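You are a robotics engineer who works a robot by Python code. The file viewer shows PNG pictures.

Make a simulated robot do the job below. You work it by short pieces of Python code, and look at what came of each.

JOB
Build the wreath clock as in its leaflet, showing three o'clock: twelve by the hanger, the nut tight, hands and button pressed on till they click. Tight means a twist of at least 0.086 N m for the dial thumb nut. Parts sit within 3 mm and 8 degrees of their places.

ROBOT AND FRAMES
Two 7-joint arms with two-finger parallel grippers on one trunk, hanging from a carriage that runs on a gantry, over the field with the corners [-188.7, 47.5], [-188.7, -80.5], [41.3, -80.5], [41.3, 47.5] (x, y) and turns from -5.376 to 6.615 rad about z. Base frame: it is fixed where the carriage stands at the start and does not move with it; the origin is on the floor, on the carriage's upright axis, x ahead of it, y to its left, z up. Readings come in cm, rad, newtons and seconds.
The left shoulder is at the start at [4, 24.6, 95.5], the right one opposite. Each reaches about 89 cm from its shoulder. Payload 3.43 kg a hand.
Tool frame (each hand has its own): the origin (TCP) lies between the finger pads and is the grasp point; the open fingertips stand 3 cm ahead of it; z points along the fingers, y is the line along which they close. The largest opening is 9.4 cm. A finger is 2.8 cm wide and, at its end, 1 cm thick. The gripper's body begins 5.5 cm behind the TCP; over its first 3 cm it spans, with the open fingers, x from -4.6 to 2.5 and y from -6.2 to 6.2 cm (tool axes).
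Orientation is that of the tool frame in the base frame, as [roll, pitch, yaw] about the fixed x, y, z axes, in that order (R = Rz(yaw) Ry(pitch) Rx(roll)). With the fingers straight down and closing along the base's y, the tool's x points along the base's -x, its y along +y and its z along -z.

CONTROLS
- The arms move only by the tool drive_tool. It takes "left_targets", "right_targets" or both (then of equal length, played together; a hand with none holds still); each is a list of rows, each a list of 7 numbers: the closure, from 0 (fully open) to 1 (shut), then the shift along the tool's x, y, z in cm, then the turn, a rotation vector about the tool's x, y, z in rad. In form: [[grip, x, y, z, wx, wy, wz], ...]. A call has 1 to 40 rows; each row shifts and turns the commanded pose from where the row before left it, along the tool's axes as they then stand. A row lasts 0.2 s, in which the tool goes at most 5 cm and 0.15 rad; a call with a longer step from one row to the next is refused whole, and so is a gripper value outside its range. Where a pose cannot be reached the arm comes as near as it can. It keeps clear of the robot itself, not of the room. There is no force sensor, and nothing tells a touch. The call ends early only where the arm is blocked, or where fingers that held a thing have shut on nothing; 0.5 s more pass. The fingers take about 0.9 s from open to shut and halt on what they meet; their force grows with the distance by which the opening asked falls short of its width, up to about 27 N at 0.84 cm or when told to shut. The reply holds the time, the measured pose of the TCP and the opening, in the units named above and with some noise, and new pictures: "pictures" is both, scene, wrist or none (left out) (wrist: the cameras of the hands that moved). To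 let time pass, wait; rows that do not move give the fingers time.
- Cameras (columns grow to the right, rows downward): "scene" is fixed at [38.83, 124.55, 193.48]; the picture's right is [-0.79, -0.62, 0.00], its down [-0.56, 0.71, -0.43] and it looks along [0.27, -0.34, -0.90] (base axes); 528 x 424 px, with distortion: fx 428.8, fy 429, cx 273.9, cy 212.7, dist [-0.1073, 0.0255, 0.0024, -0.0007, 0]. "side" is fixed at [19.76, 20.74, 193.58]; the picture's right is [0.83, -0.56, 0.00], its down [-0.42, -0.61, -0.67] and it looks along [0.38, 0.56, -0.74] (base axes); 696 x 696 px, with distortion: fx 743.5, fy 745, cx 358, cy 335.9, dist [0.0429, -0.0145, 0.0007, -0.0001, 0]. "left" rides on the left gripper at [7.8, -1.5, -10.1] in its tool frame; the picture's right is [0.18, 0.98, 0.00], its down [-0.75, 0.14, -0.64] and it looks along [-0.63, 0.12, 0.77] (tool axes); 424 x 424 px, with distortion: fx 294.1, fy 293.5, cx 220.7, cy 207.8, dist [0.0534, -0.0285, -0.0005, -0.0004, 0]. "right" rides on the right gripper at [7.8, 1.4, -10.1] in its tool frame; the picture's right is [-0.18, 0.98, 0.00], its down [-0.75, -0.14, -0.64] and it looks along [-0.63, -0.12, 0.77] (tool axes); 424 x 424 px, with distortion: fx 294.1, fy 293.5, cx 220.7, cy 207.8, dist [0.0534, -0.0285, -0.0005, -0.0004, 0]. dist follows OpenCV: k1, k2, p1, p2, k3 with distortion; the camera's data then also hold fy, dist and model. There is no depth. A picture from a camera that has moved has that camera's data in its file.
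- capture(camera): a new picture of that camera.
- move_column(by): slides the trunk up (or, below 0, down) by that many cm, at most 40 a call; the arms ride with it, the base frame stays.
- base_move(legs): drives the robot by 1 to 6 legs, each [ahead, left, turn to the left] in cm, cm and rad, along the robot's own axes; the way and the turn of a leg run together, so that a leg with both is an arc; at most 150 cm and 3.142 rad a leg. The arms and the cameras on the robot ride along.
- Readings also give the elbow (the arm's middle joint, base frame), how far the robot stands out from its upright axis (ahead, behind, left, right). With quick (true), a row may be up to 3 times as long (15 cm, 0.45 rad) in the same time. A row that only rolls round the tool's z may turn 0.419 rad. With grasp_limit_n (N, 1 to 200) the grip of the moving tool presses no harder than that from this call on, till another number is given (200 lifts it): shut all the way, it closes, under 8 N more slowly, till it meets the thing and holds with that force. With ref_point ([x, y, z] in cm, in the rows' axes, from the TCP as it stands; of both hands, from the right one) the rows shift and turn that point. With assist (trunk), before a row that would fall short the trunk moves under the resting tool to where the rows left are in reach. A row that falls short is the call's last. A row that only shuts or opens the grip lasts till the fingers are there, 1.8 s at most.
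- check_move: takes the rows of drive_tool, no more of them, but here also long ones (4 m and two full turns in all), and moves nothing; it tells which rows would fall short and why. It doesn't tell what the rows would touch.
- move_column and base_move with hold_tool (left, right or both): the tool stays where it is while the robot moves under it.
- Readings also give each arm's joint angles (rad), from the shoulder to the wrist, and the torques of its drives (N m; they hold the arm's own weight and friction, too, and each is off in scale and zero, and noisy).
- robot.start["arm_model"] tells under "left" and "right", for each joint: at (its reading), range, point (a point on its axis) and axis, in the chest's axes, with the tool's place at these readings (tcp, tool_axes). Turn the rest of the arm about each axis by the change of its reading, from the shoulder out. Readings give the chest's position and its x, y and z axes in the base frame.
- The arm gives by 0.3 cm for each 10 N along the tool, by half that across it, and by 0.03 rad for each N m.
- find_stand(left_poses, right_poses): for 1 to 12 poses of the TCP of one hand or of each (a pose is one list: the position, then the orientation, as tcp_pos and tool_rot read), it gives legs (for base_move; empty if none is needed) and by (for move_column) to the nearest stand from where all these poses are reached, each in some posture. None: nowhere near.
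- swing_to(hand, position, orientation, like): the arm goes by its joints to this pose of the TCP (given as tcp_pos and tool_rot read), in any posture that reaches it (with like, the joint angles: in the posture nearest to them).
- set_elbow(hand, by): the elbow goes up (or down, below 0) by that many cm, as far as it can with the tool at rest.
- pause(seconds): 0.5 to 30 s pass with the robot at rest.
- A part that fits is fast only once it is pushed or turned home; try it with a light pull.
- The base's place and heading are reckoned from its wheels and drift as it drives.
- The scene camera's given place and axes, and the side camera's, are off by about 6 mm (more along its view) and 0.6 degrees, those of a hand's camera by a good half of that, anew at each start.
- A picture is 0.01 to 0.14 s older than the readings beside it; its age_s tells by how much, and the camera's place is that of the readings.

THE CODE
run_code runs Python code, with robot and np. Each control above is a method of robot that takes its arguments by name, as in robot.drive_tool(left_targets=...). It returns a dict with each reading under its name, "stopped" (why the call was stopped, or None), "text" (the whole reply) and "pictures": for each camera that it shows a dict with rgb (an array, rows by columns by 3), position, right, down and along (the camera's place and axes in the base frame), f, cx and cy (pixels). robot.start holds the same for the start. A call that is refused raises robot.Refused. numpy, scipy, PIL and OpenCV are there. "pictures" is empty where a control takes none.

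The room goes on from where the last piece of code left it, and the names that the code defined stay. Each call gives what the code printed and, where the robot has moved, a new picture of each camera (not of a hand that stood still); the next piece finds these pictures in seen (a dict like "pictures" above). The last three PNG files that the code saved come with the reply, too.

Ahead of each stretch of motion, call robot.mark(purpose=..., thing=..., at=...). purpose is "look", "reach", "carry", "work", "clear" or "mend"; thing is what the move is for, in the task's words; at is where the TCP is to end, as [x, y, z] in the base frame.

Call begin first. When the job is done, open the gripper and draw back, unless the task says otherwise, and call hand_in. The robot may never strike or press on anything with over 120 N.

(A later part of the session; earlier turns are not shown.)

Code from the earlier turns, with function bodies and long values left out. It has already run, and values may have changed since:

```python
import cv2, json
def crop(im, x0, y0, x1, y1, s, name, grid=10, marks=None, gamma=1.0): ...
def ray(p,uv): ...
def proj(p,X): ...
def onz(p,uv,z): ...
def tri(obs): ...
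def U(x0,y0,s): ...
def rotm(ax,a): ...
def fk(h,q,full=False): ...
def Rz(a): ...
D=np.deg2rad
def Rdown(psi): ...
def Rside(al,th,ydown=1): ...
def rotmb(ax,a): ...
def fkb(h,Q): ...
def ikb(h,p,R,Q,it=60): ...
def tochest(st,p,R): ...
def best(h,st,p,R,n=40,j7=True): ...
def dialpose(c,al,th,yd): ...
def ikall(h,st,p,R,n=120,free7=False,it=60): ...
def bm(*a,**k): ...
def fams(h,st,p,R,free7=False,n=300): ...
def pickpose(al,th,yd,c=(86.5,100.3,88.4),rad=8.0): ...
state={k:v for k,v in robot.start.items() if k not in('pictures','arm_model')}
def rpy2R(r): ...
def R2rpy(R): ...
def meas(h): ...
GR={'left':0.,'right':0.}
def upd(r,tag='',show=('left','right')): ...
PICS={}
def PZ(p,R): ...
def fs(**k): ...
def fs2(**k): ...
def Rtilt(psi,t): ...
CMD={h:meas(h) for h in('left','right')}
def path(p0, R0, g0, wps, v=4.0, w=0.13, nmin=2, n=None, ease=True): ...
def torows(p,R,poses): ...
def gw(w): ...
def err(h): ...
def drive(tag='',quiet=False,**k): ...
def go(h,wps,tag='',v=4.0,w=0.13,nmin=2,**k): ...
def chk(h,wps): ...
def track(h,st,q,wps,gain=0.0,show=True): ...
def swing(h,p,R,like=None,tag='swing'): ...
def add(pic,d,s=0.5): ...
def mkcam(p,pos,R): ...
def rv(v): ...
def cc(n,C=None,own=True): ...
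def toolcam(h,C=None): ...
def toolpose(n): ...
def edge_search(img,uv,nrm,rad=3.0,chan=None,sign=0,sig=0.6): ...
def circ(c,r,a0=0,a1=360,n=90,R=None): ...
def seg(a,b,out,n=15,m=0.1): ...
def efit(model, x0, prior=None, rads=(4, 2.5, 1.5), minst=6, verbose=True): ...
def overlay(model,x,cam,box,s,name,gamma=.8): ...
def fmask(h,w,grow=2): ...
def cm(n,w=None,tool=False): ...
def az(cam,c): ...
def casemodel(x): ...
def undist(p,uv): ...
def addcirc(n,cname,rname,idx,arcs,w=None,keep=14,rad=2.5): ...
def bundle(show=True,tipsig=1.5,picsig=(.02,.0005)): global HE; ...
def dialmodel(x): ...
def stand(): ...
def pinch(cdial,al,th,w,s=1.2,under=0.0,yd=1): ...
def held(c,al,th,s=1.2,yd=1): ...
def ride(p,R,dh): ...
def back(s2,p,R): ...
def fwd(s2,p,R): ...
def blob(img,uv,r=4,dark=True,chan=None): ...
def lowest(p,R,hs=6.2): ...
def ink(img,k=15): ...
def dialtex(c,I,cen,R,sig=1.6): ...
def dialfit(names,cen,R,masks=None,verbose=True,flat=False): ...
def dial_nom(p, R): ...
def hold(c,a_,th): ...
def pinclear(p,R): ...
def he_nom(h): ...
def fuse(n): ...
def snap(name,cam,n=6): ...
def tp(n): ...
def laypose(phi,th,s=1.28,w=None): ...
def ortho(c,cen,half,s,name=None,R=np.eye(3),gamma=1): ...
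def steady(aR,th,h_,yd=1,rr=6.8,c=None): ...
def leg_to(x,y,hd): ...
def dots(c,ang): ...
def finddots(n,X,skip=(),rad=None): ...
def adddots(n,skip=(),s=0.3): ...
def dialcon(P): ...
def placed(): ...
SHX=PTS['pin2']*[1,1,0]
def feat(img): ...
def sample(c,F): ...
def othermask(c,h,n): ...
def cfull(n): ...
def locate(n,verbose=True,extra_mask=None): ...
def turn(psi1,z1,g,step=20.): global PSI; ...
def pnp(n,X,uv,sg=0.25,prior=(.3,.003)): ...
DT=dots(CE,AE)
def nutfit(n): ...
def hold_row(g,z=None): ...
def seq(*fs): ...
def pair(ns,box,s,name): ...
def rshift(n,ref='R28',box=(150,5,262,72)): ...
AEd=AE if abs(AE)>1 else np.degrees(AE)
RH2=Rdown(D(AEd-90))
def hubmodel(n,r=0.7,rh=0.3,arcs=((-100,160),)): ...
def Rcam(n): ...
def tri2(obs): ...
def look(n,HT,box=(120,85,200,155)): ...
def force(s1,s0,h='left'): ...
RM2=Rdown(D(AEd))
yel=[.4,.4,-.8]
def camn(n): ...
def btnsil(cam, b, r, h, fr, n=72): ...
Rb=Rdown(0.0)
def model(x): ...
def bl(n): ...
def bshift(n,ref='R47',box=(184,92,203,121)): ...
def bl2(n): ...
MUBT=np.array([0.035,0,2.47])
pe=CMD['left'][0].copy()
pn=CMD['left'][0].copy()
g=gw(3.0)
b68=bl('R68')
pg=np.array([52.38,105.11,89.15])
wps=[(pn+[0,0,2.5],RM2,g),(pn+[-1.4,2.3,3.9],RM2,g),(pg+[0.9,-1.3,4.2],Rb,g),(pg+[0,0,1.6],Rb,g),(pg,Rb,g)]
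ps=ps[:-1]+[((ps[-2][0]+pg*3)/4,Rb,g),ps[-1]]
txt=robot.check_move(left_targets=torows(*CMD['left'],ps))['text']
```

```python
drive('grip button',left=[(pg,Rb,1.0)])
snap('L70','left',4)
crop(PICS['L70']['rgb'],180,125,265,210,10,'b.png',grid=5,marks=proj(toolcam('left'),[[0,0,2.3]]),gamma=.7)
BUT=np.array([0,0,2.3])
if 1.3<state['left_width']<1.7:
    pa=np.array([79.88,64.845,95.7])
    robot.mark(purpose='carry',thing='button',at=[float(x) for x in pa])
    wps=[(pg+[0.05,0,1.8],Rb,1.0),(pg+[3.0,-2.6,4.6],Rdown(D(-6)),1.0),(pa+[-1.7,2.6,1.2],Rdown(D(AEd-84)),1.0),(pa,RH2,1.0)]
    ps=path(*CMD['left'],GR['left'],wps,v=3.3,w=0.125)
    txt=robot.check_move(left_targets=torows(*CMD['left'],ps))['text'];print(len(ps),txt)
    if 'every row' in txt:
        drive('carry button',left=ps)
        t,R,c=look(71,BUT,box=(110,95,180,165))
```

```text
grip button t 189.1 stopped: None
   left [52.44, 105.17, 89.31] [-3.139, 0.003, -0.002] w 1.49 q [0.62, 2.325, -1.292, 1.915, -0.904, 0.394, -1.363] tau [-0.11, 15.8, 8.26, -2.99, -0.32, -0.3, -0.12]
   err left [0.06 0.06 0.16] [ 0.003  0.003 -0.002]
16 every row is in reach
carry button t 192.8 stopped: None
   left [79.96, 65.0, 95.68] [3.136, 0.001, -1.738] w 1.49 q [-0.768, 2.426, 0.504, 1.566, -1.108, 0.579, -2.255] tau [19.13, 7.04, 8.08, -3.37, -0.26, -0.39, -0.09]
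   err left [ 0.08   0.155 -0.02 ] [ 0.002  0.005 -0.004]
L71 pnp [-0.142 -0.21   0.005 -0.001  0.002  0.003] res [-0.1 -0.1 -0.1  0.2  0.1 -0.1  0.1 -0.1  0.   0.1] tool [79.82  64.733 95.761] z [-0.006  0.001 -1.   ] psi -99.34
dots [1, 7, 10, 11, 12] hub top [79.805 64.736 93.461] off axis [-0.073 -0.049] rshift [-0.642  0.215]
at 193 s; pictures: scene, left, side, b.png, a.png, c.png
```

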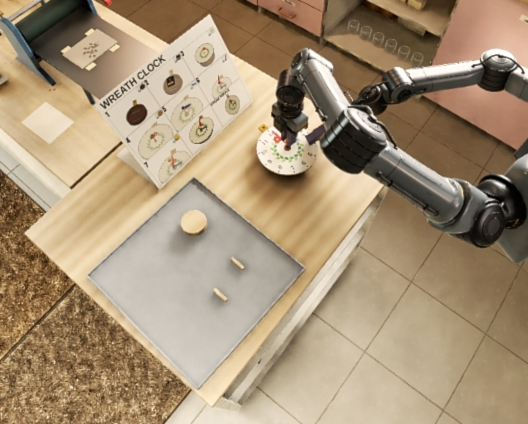

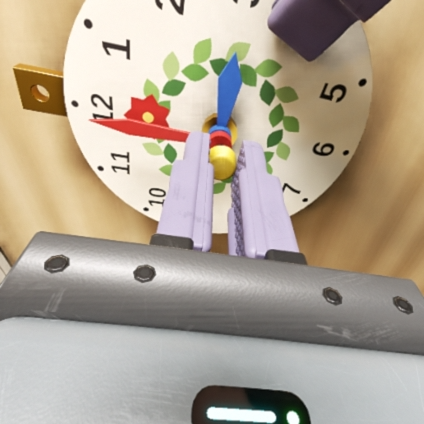

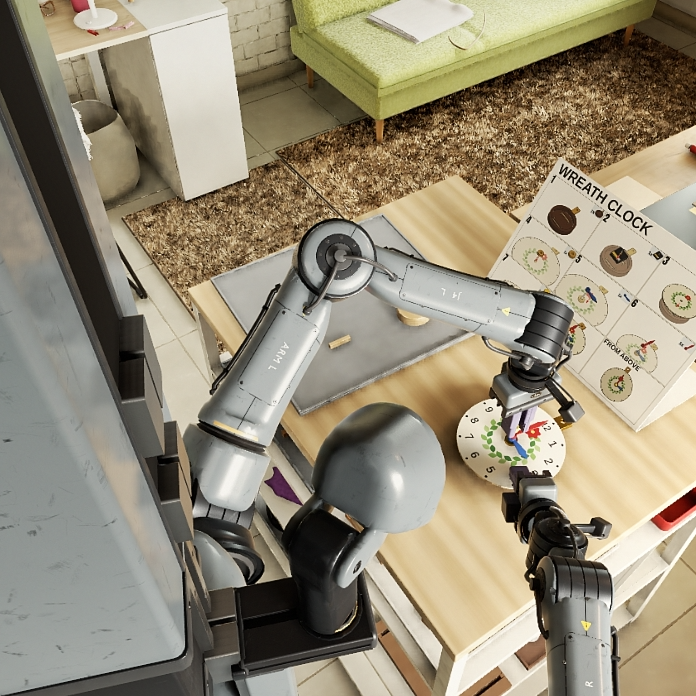

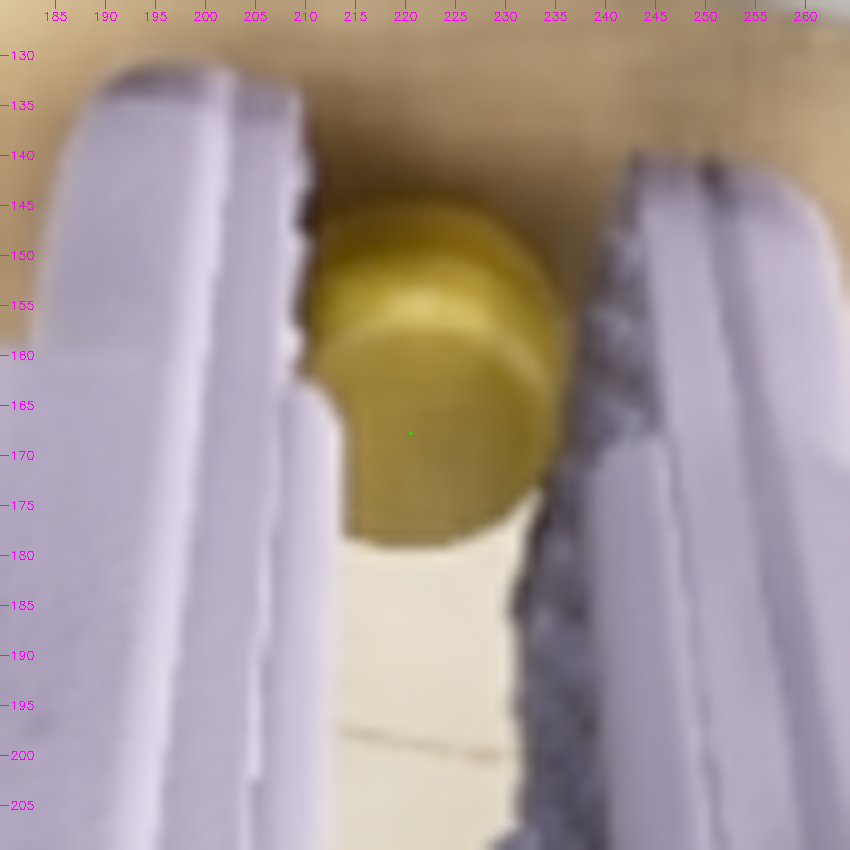

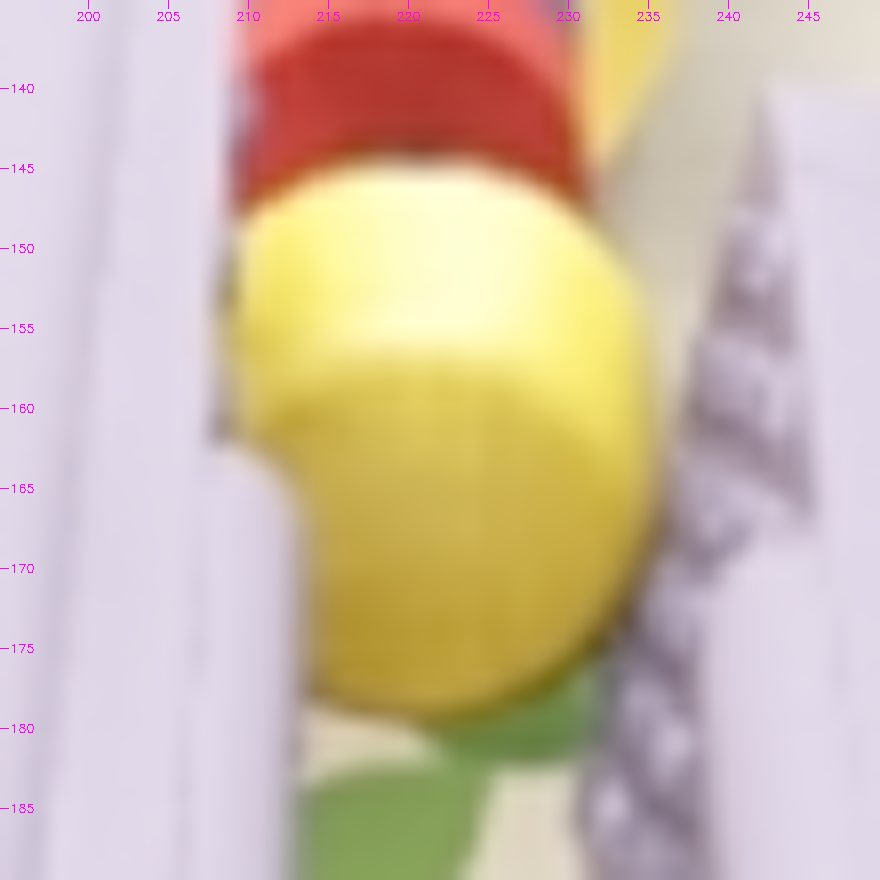

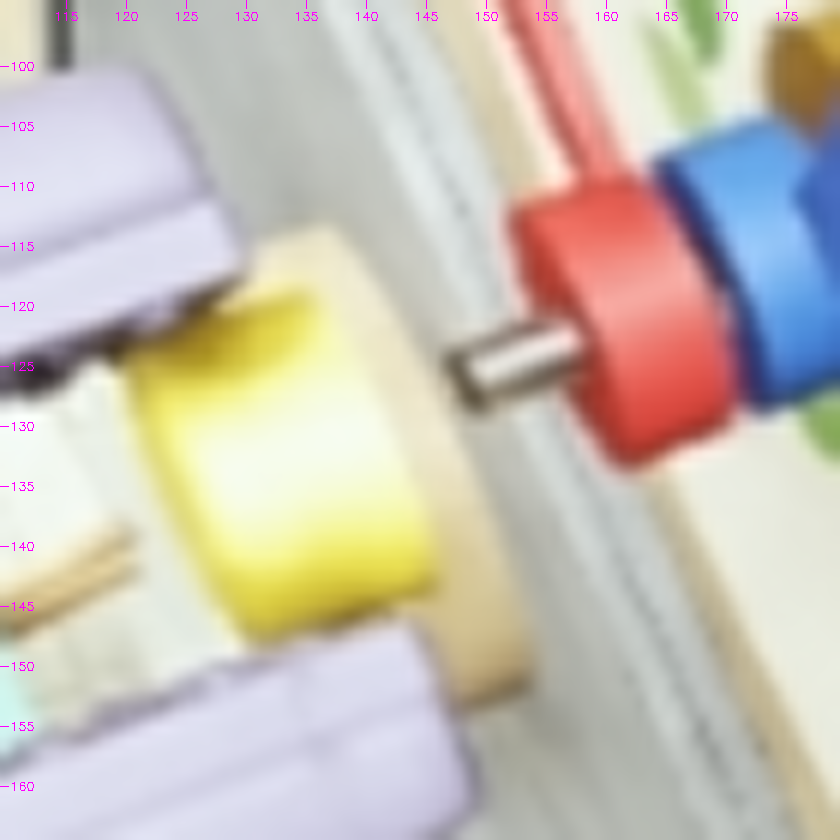

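```python
def side_lines(cam,b,r,z0,z1,n=10):
    a0=np.arctan2(*(np.array(cam['position'])-b)[[1,0]]);P=[];O=[]
    for s in(1,-1):
        u=np.array([np.cos(a0+s*D(87.5)),np.sin(a0+s*D(87.5)),0])
        for z in np.linspace(z0,z1,n): P.append(b+r*u+[0,0,z]);O.append(u)
    return np.array(P),np.tile([0,0,1.],(2*n,1)),np.array(O)
def btnfit(n,b0,show=True):
    t,R,c=PICS['L%d'%n]['loc'];cL=dict(c);cL['rgb']=PICS['L%d'%n]['rgb'];cL.pop('mask',None);cR=Rcam('R%d'%n)
    def model(x): return [(cL,circ(x[:3],x[3],-99-35,-99+45,30),{'chan':[.3,.6,.1]}),(cL,circ(x[:3],x[3],-99-70,-99-45,10),{'chan':yel}),(cR,side_lines(cR,x[:3],x[4],.06,.25),{'chan':[0,0,1]}),(cR,circ(x[:3],x[4],-100-80,-100-40,12),{'chan':[0,0,1]}),(cR,circ(x[:3],x[4],-100+40,-100+80,12),{'chan':[0,0,1]})]
    x=efit(model,np.r_[b0,.8,.8],prior=[1,1,1,.002,.05],rads=(3,2,1.5));print('bottom',x[:3],'off',(x[:3]-SHX)[:2],'tool',R.T@(x[:3]-t))
    if show:
        crop(cL['rgb'],195,128,250,183,16,'a.png',grid=5,marks=[tuple(u)+((0,0,255),) for u in np.r_[proj(cL,circ(x[:3],x[3],n=50)[0]),proj(cL,circ(x[:3]+[0,0,1],.63,n=50)[0]),proj(cL,circ(SHX+[0,0,91.255],.69,n=50)[0])]])
        crop(cR['rgb'],115,100,175,155,16,'c.png',grid=5,marks=[tuple(u)+((0,0,255),) for u in np.r_[proj(cR,circ(x[:3],x[4],n=50)[0]),proj(cR,side_lines(cR,x[:3],x[4],0,1)[0]),proj(cR,side_lines(cR,SHX,.18,91.3,91.81)[0]),proj(cR,side_lines(cR,SHX,.69,90.655,91.255)[0])]])
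    return x
t,R,c=PICS['L71']['loc'];x=btnfit(71,t+R@[0,0,3.35])
```

```text
fit [79.792 64.825 92.386  0.799  0.789] sd [0.005 0.007 0.008 0.003 0.006] [(30, -0.09, 0.1), (10, 0.35, 0.35), (20, 0.02, 0.07), (12, -0.07, 0.08), (12, 0.17, 0.17)]
bottom [79.792 64.825 92.386] off [-0.085  0.04 ] tool [-0.085  0.02   3.375]
at 193 s; pictures: a.png, c.png
```

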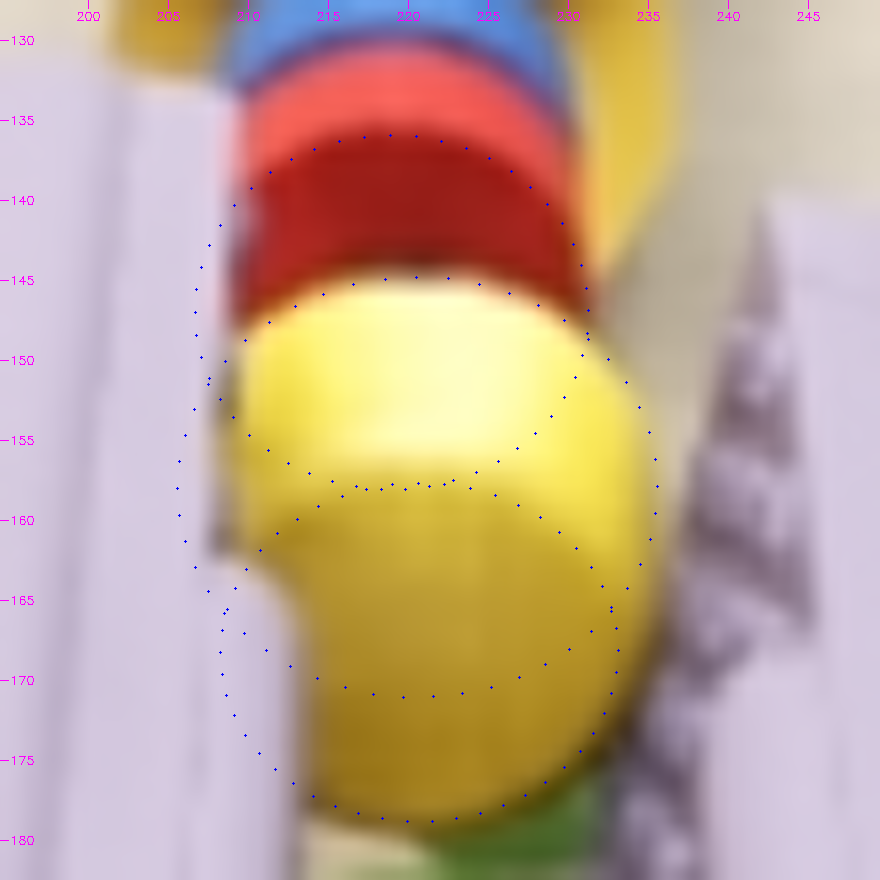

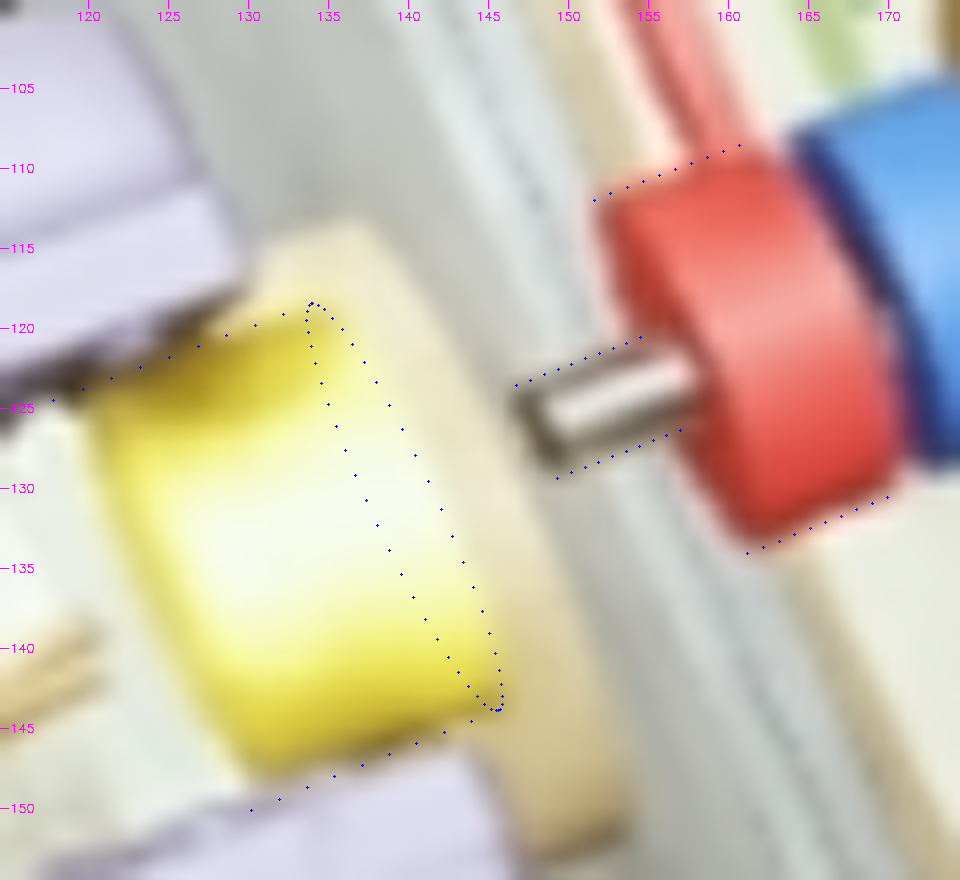

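```python
BUB=R.T@(x[:3]-t)
pb=CMD['left'][0]+[0.09,-0.03,-0.47]
robot.mark(purpose='carry',thing='button',at=[float(v) for v in pb])
go('left',[(pb,RH2,1.0)],'lower button',v=0.2)
t,R,c=look(72,BUB)
x=btnfit(72,t+R@BUB)
```

```text
lower button t 193.9 stopped: None
   left [79.98, 64.91, 95.19] [3.136, 0.001, -1.737] w 1.49 q [-0.778, 2.426, 0.503, 1.564, -1.1, 0.574, -2.25] tau [18.63, 7.88, 8.46, -3.77, -0.22, -0.27, -0.14]
   err left [ 0.01   0.095 -0.04 ] [ 0.002  0.005 -0.003]
L72 pnp [-0.123 -0.05   0.084 -0.002  0.001  0.002] res [-0.1  0.   0.1  0.   0.   0.1 -0.1 -0.   0.2 -0.1 -0.  -0. ] tool [79.895 64.781 95.278] z [-0.006  0.    -1.   ] psi -99.34
dots [1, 5, 6, 7, 11, 12] hub top [79.867 64.869 91.903] off axis [-0.01   0.084] rshift [-0.614  0.218]
fit [79.867 64.854 91.921  0.8    0.801] sd [0.007 0.008 0.01  0.003 0.008] [(30, -0.08, 0.1), (10, 0.36, 0.36), (20, -0.02, 0.19), (12, 0.21, 0.21), (10, -0.19, 0.25)]
bottom [79.867 64.854 91.921] off [-0.01   0.069] tool [-0.071  0.018  3.357]
at 194 s; pictures: scene, left, side, a.png, c.png
```

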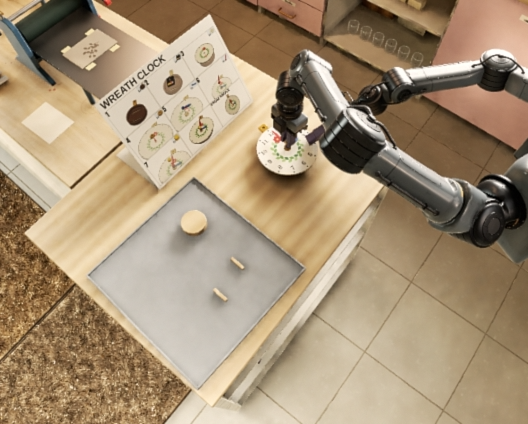

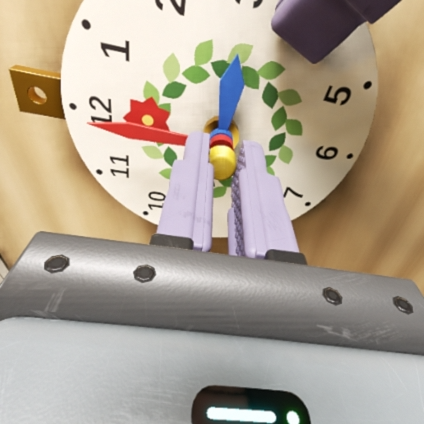

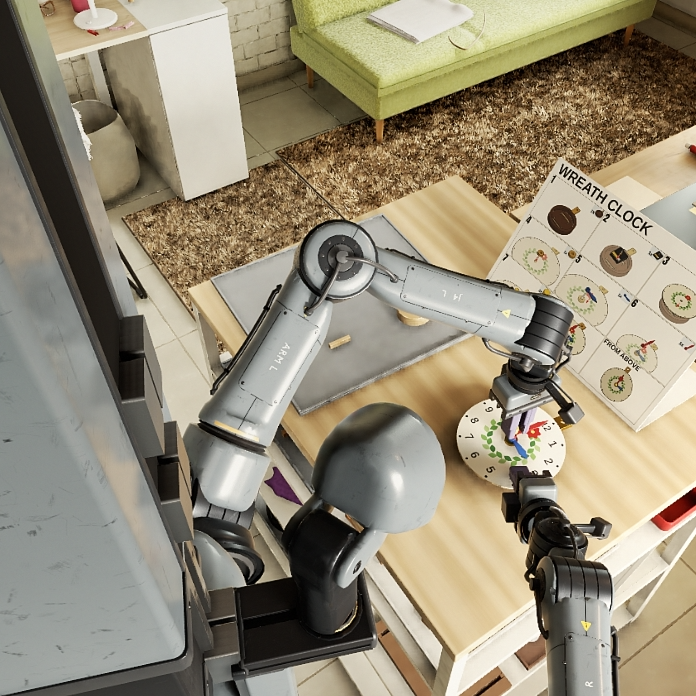

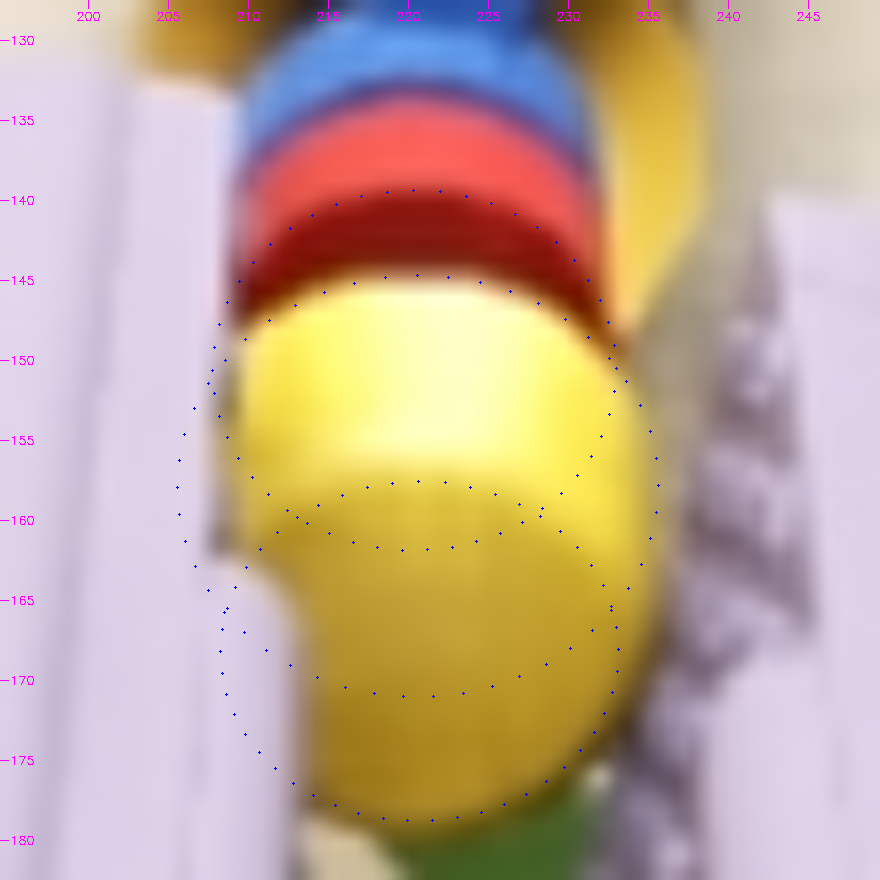

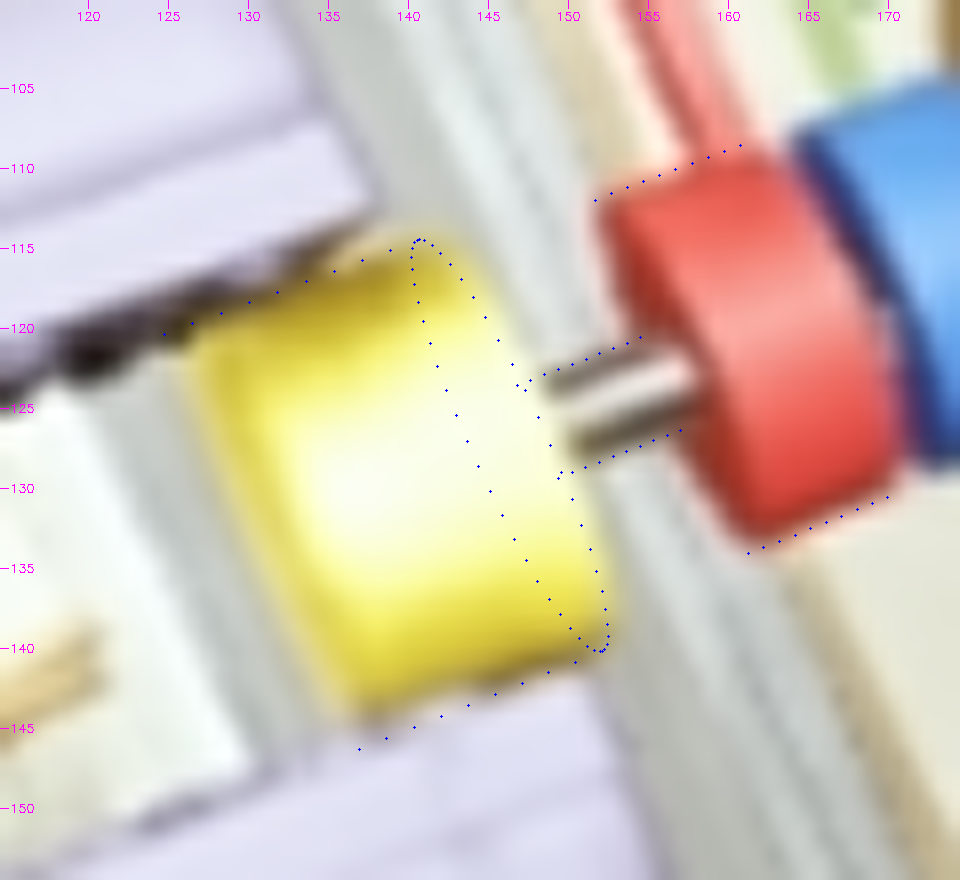

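```python
BUB=np.array([-0.078,0.019,3.366])
pb=CMD['left'][0]+[0.0,-0.085,-0.05]
robot.mark(purpose='carry',thing='button',at=[float(v) for v in pb+[0,0,-.4]])
go('left',[(pb,RH2,1.0)],'align button',v=0.2)
t,R,c=look(73,BUB)
off=(t+R@BUB-SHX)[:2]
if np.linalg.norm(off)<0.04:
    go('left',[(pb+[-off[0]*.7,-off[1]*.7,-0.36],RH2,1.0)],'enter button',v=0.15)
    t,R,c=look(74,BUB)
    print(force(PICS['L74']['state'],PICS['L72']['state']),CMD['left'][0])
    x=btnfit(74,t+R@BUB)
else: x=btnfit(73,t+R@BUB)
```

```text
align button t 194.8 stopped: None
   left [80.0, 64.88, 95.1] [3.136, 0.001, -1.737] w 1.49 q [-0.78, 2.428, 0.504, 1.566, -1.098, 0.572, -2.248] tau [18.79, 7.99, 8.2, -3.76, -0.24, -0.35, -0.07]
   err left [ 0.03  0.15 -0.08] [ 0.002  0.005 -0.003]
L73 pnp [-0.151 -0.135  0.121 -0.     0.001  0.003] res [-0.   0.   0.   0.   0.1 -0.1 -0.1  0. ] tool [79.864 64.689 95.253] z [-0.006  0.002 -1.   ] psi -99.29
dots [1, 7, 11, 12] hub top [79.836 64.776 91.888] off axis [-0.041 -0.009] rshift [-0.62   0.195]
fit [79.84  64.779 91.88   0.799  0.793] sd [0.006 0.008 0.01  0.003 0.007] [(30, -0.08, 0.1), (10, 0.32, 0.32), (20, -0.07, 0.16), (10, 0.08, 0.08), (12, -0.84, 0.93)]
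bottom [79.84  64.779 91.88 ] off [-0.037 -0.007] tool [-0.081  0.015  3.374]
at 195 s; pictures: scene, side, a.png, c.png
```

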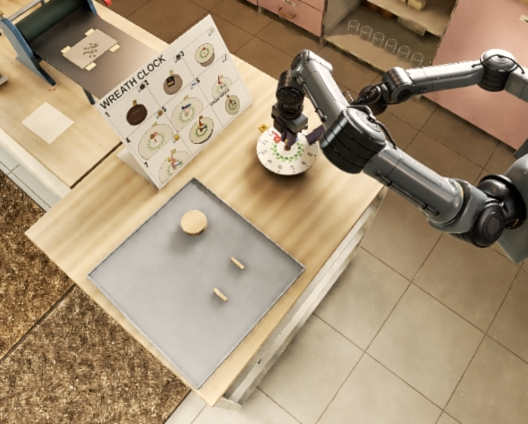

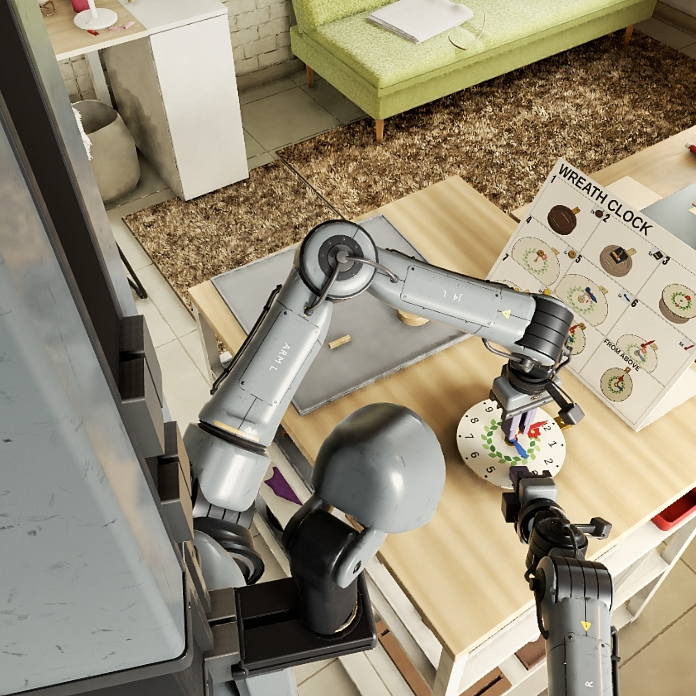

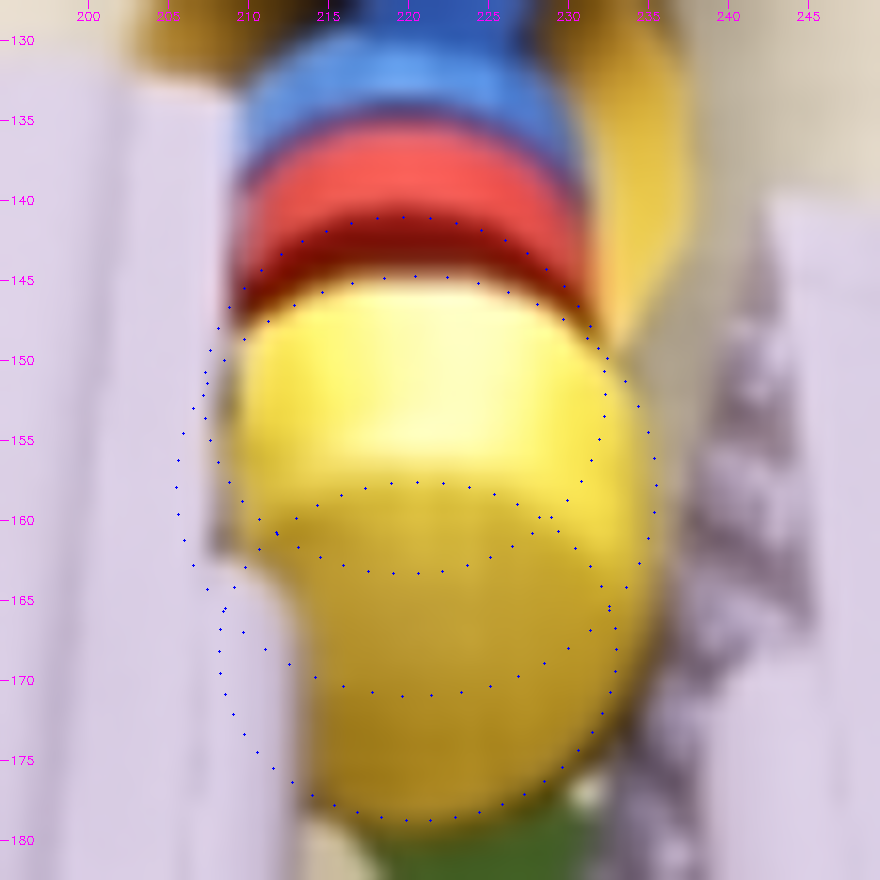

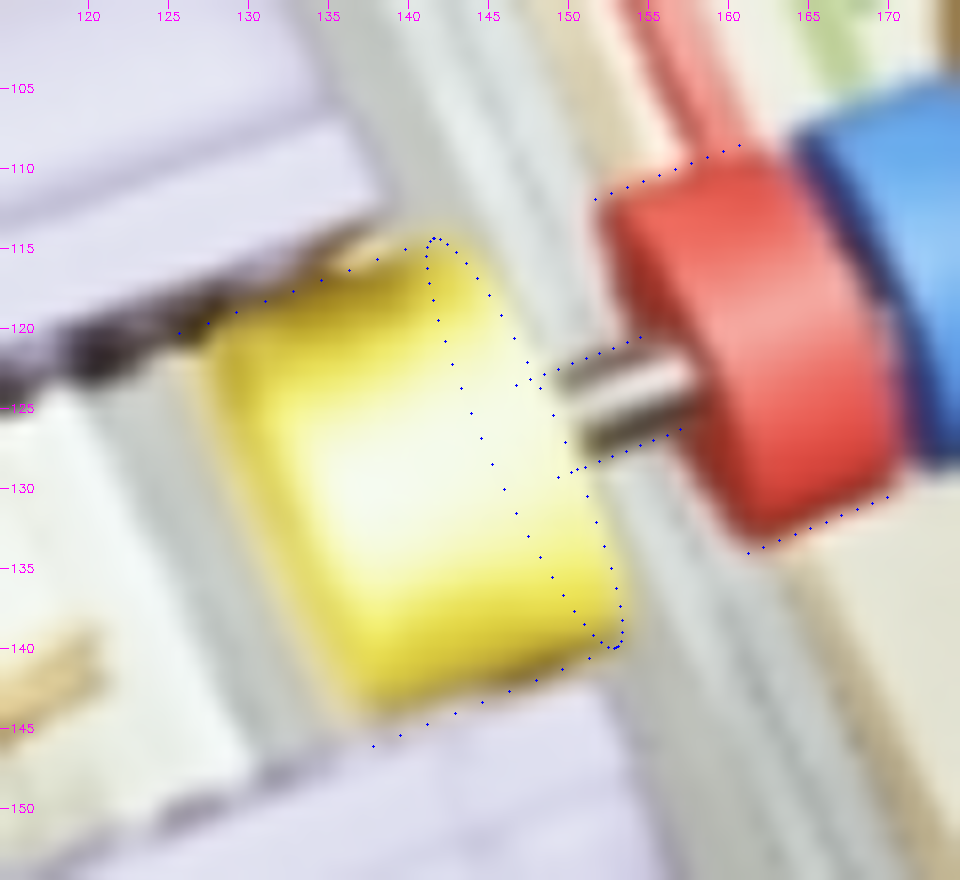

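```python
def look(n,HT,box=(125,90,195,160)):
    snap('L%d'%n,'left',6);snap('R%d'%n,'right',6)
    d=finddots('L%d'%n,DT,skip=(4,),rad=7); t,R,c=pnp('L%d'%n,[DT[i] for i in d],list(d.values()))
    print('dots',list(d),'pt',t+R@HT,'off axis',(t+R@HT-SHX)[:2],'rshift',rshift('R%d'%n))
    crop(PICS['L%d'%n]['rgb'],195,130,250,185,16,'a.png',grid=5,gamma=0.9)
    crop(PICS['R%d'%n]['rgb'],*box,12,'c.png',grid=5)
    return t,R,c
pb=CMD['left'][0]+[0.02,-0.01,0]
robot.mark(purpose='work',thing='button',at=[float(v) for v in pb+[0,0,-.55]])
go('left',[(pb+[0,0,-0.08],RH2,1.0),(pb+[0,0,-0.34],RH2,1.0)],'enter button',v=0.15)
t,R,c=look(74,BUB)
print(force(PICS['L74']['state'],PICS['L72']['state']),CMD['left'][0])
if (t+R@BUB)[2]<91.66:
    ps=path(*CMD['left'],GR['left'],[(pb+[-0.01,0,-1.05],RH2,1.0)],v=0.25);ps.append(ps[-1])
    drive('press button',left=ps)
    t,R,c=look(75,BUB)
    print(force(PICS['L75']['state'],PICS['L72']['state']),CMD['left'][0],bl('R75'))
```

```text
enter button t 195.8 stopped: None
   left [79.88, 64.71, 94.88] [3.136, 0.001, -1.737] w 1.49 q [-0.787, 2.428, 0.504, 1.567, -1.093, 0.567, -2.243] tau [18.71, 7.24, 8.39, -3.3, -0.27, -0.26, -0.06]
   err left [-0.11 -0.01  0.04] [ 0.002  0.005 -0.003]
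L74 pnp [-0.042 -0.041  0.038 -0.002  0.001  0.004] res [-0.1  0.   0.   0.1  0.   0.  -0.  -0.1  0.1 -0.1 -0.   0. ] tool [79.919 64.682 94.917] z [-0.007  0.001 -1.   ] psi -99.32
dots [1, 5, 6, 7, 11, 12] pt [79.89  64.764 91.551] off axis [ 0.012 -0.021] rshift [-0.599  0.222]
[-0.486  0.08  -0.244] [79.99 64.72 94.84]
press button t 196.8 stopped: None
   left [80.01, 64.86, 94.77] [3.136, 0.005, -1.734] w 1.49 q [-0.791, 2.428, 0.504, 1.567, -1.089, 0.565, -2.239] tau [13.16, 7.05, 6.06, -2.42, 0.49, -0.54, -0.18]
   err left [0.03 0.14 0.64] [0.006 0.005 0.   ]
L75 pnp [-0.151 -0.155  0.017 -0.002  0.001  0.003] res [-0.1 -0.   0.   0.1 -0.   0.  -0.  -0.1  0.1 -0.   0.   0. ] tool [79.894 64.658 94.773] z [-0.005  0.004 -1.   ] psi -99.26
dots [1, 5, 6, 7, 11, 12] pt [79.872 64.752 91.408] off axis [-0.006 -0.033] rshift [-0.395  0.094]
[  2.616  -1.317 -12.596] [79.98 64.72 94.13] (np.float64(-0.85), np.float64(90.826))
at 197 s; pictures: scene, left, side, a.png, c.png
```

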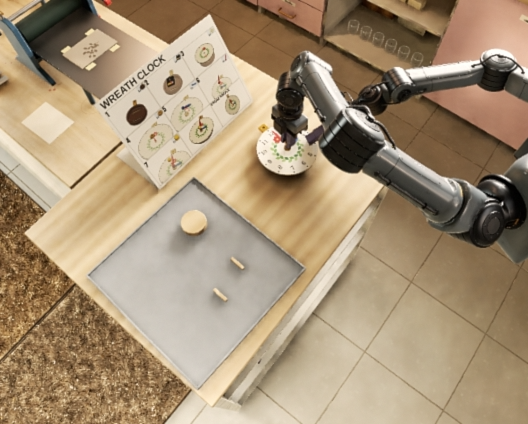

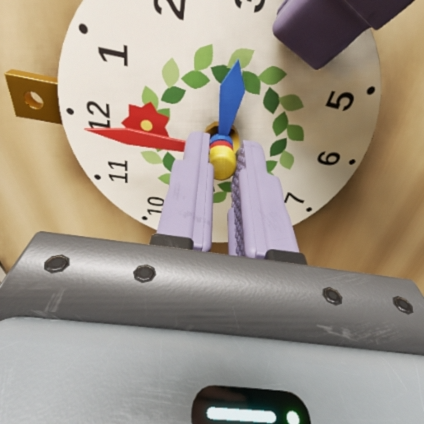

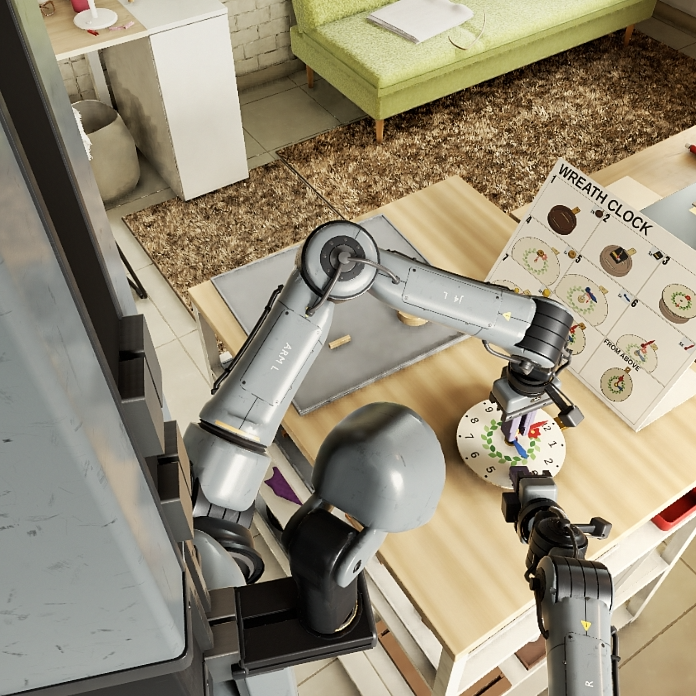

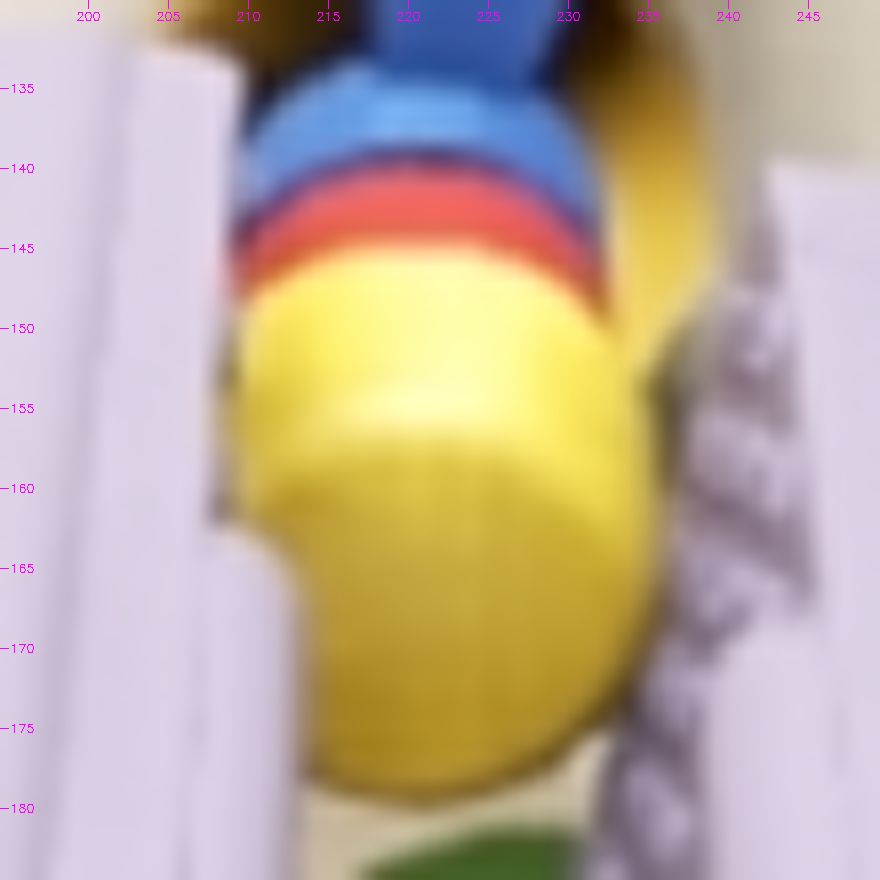

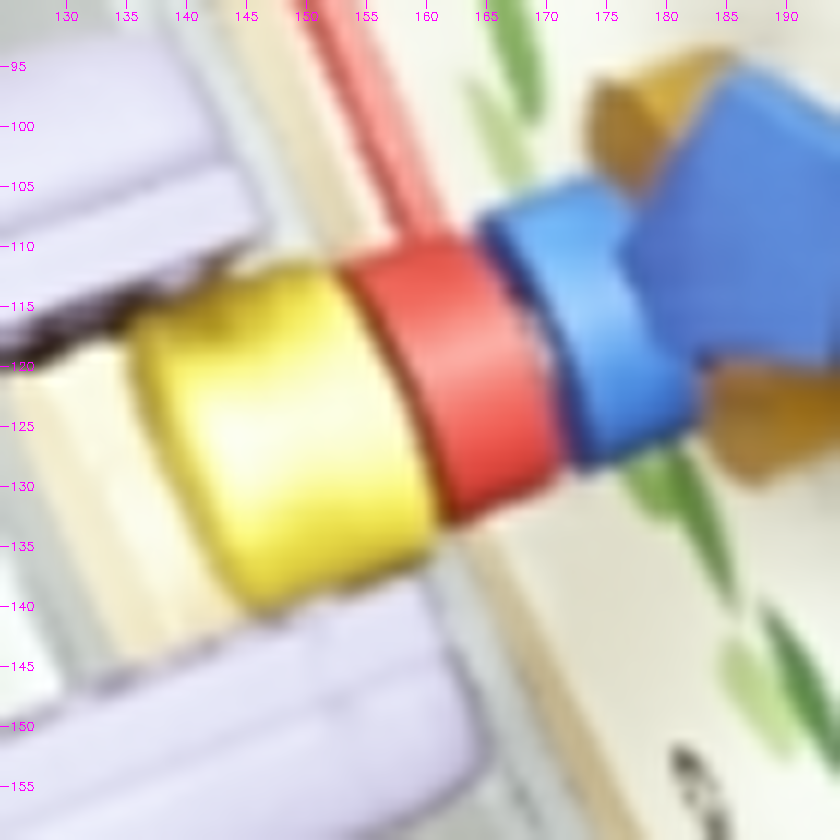

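```python
pe=CMD['left'][0].copy();pe[2]=94.85
robot.mark(purpose='work',thing='button',at=[float(v) for v in pe])
ps=path(*CMD['left'],GR['left'],[(pe,RH2,1.0)],v=0.18);ps+=[ps[-1]]*2
drive('pull button',left=ps)
t,R,c=look(76,BUB)
print(force(PICS['L76']['state'],PICS['L72']['state']),force(PICS['L76']['state'],PICS['L63']['state']),bl('R76'))
def yshift(n,ref='R75',box=(144,112,163,134)):
    f=lambda im:np.float32(im[...,1])[box[1]:box[3],box[0]:box[2]]
    _,M=cv2.findTransformECC(f(PICS[ref]['rgb']),f(PICS[n]['rgb']),np.eye(2,3,dtype=np.float32),cv2.MOTION_TRANSLATION,(3,100,1e-6),None,3);return M[:,2]
def gap(n):
    from scipy.ndimage import map_coordinates
    cR=Rcam(n);zz=np.arange(91.1,91.8,.005);out=[]
    for a in(-130,-115,-100,-85,-70):
        uv=proj(cR,[SHX+[.8*np.cos(D(a)),.8*np.sin(D(a)),z] for z in zz]);w=map_coordinates(PICS[n]['rgb'][...,1],[uv[:,1],uv[:,0]],order=3);out.append(zz[np.argmax(np.gradient(w))])
    return np.round(out,3),np.mean(out).round(3)
for n in('R74','R75','R76'): print(n,gap(n))
```

```text
pull button t 198.5 stopped: None
   left [80.0, 64.85, 94.8] [3.137, 0.003, -1.737] w 1.49 q [-0.787, 2.428, 0.501, 1.566, -1.087, 0.567, -2.241] tau [20.03, 7.3, 9.05, -4.38, -0.36, -0.34, -0.11]
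   err left [ 0.02  0.13 -0.05] [ 0.004  0.004 -0.003]
L76 pnp [-0.197 -0.118  0.035 -0.003  0.002  0.003] res [-0.1  0.   0.   0.1  0.1  0.  -0.  -0.1  0.1 -0.1  0.  -0. ] tool [79.885 64.672 94.776] z [-0.006 -0.001 -1.   ] psi -99.33
dots [1, 5, 6, 7, 11, 12] pt [79.859 64.75  91.41 ] off axis [-0.018 -0.036] rshift [-0.643  0.223]
[0.028 0.625 2.948] [0.418 0.239 2.296] (np.float64(-0.8), np.float64(90.822))
R74 (array([91.47 , 91.49 , 91.355, 91.465, 91.46 ]), np.float64(91.448))
R75 (array([91.36, 91.35, 91.35, 91.35, 91.35]), np.float64(91.352))
R76 (array([91.36 , 91.35 , 91.355, 91.36 , 91.35 ]), np.float64(91.355))
at 199 s; pictures: scene, side, a.png, c.png
```

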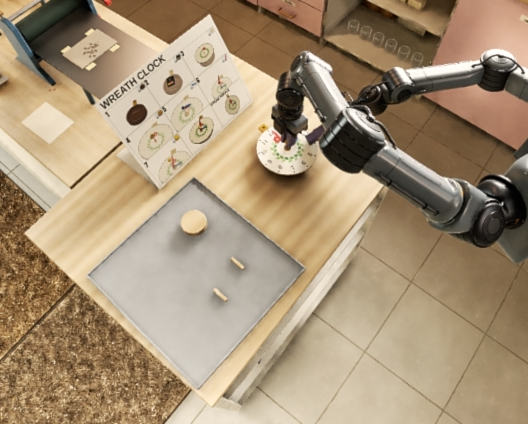

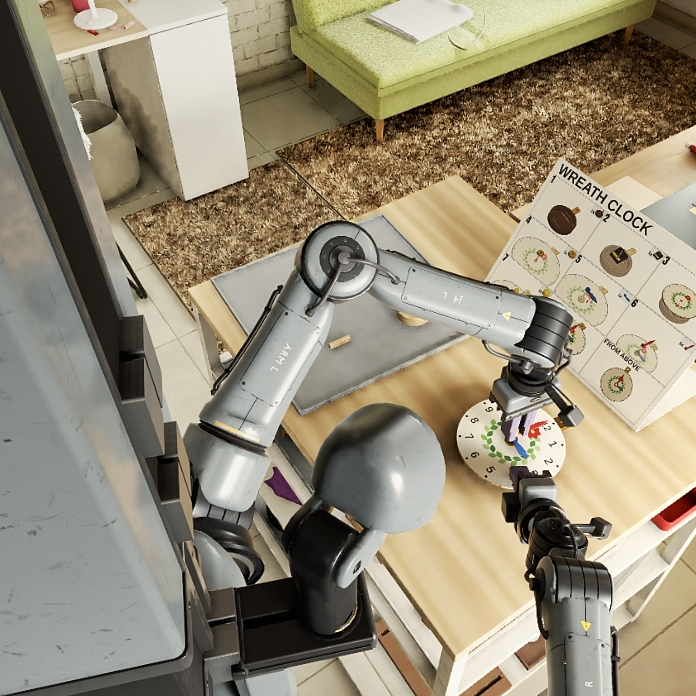

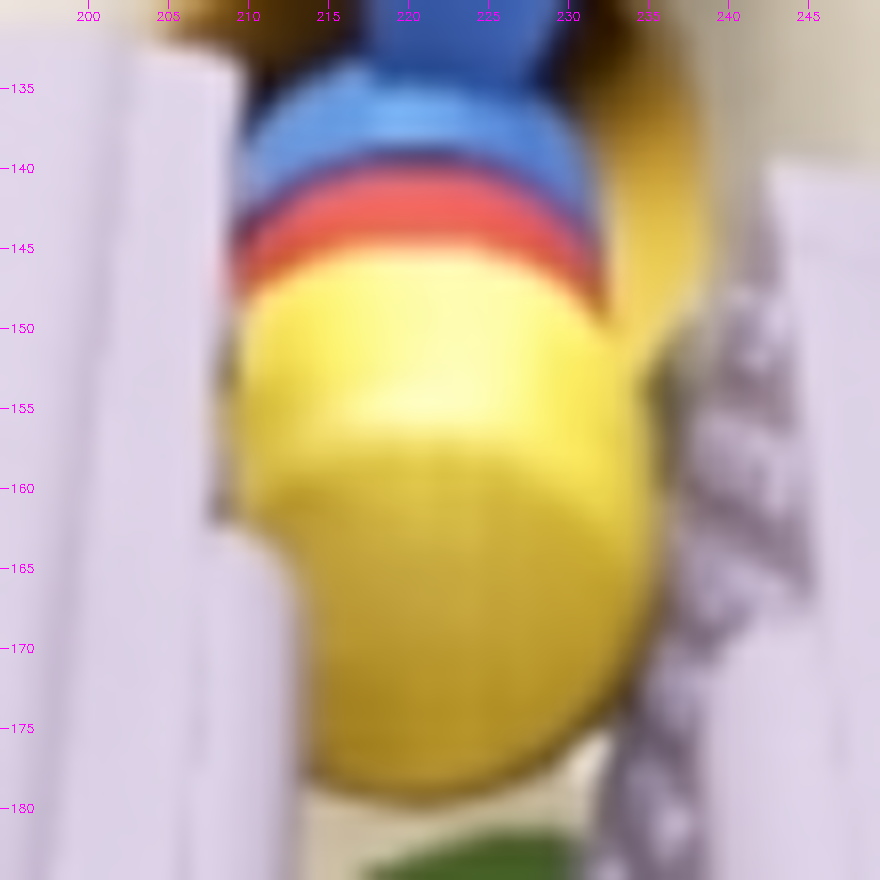

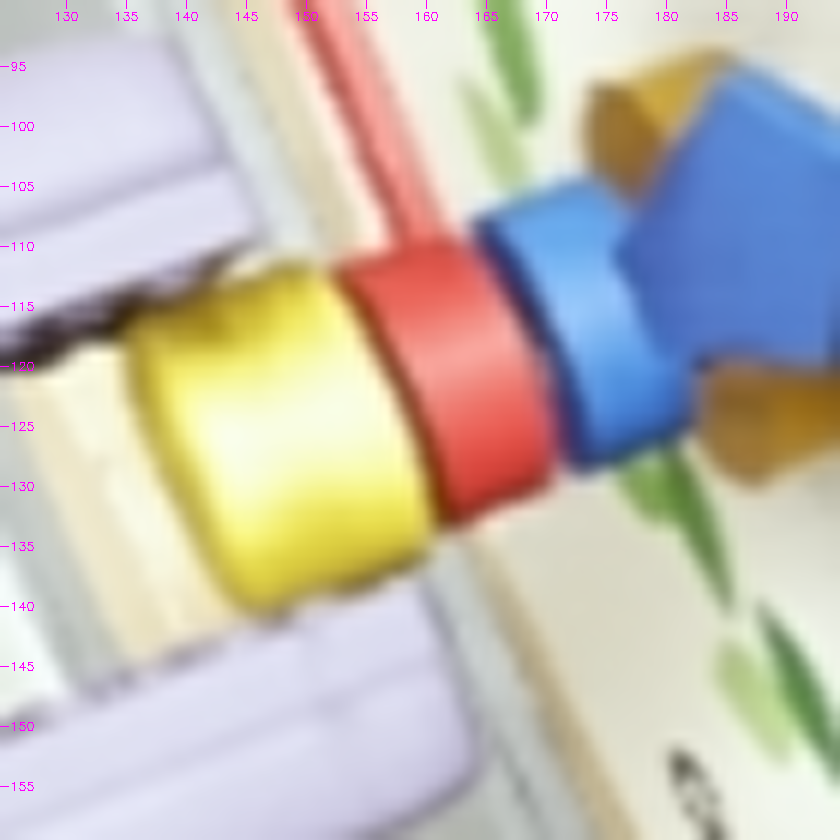

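```python
pn=CMD['left'][0].copy();pn[2]=94.68
robot.mark(purpose='clear',thing='button',at=[float(v) for v in pn+[0,0,4]])
g=gw(3.4)
drive('release button',left=[(pn,RH2,1.0),(pn,RH2,1.0),(pn,RH2,g)])
t,R,c=look(77,BUB)
print(gap('R77'),bl('R77'),bshift('R77'),rshift('R77')-rshift('R47'))
cL=dict(c);cL['rgb']=PICS['L77']['rgb'];cL.pop('mask',None)
crop(PICS['L77']['rgb'],0,0,424,260,3,'b.png',grid=20)
print(state['text'])
```

```text
release button t 199.6 stopped: None
   left [80.09, 64.76, 94.68] [3.137, 0.005, -1.737] w 3.41 q [-0.789, 2.428, 0.501, 1.566, -1.086, 0.567, -2.241] tau [19.13, 6.95, 8.5, -3.6, -0.33, -0.28, -0.08]
   err left [0.11 0.04 0.  ] [ 0.006  0.004 -0.003]
L77 pnp [-0.187 -0.149  0.018 -0.004  0.001  0.004] res [-0.1 -0.   0.1  0.1 -0.   0.   0.  -0.1  0.1 -0.   0.   0. ] tool [79.928 64.654 94.696] z [-0.006  0.001 -1.   ] psi -99.33
dots [1, 5, 6, 9, 11, 12] pt [79.903 64.736 91.33 ] off axis [ 0.026 -0.05 ] rshift [-0.616  0.199]
(array([91.35 , 91.345, 91.35 , 91.355, 91.35 ]), np.float64(91.35)) (np.float64(-0.7), np.float64(90.812)) [-0.112 -0.449] [-0.308 -0.181]
t: 199.6
left_tcp_pos: [80.09, 64.76, 94.68]
left_tool_rot: [3.137, 0.005, -1.737]
left_width: 3.41
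left_joint angles: [-0.789, 2.428, 0.501, 1.566, -1.086, 0.567, -2.241]
left_joint torques: [19.13, 6.95, 8.5, -3.6, -0.33, -0.28, -0.08]
left_elbow: [55.7, 79.63, 130.0]
right_tcp_pos: [75.18, 57.39, 91.26]
right_tool_rot: [-2.09, -0.003, -0.561]
right_width: 0.0
right_joint angles: [1.407, -0.133, -1.618, 1.166, -0.44, 0.017, -0.173]
right_joint torques: [17.78, -2.51, 8.59, 0.59, 0.95, -0.18, -0.08]
right_elbow: [43.29, 17.13, 107.58]
left joints allow a turn about the tool's z of: [0.873, -5.411]
trunk travel left (down, up): [-52.3, 25.8]
robot x, y, heading: [15.61, 46.95, -0.39]
stands out: [59.7, 9.4, 53.8, 31.1]
chest position: [15.55, 46.98, 113.04]
chest axes: [[0.9258, -0.3781, 0.0003], [0.3781, 0.9258, 0.0001], [-0.0003, 0.0, 1.0]]
at 200 s; pictures: scene, left, side, a.png, c.png, b.png
```

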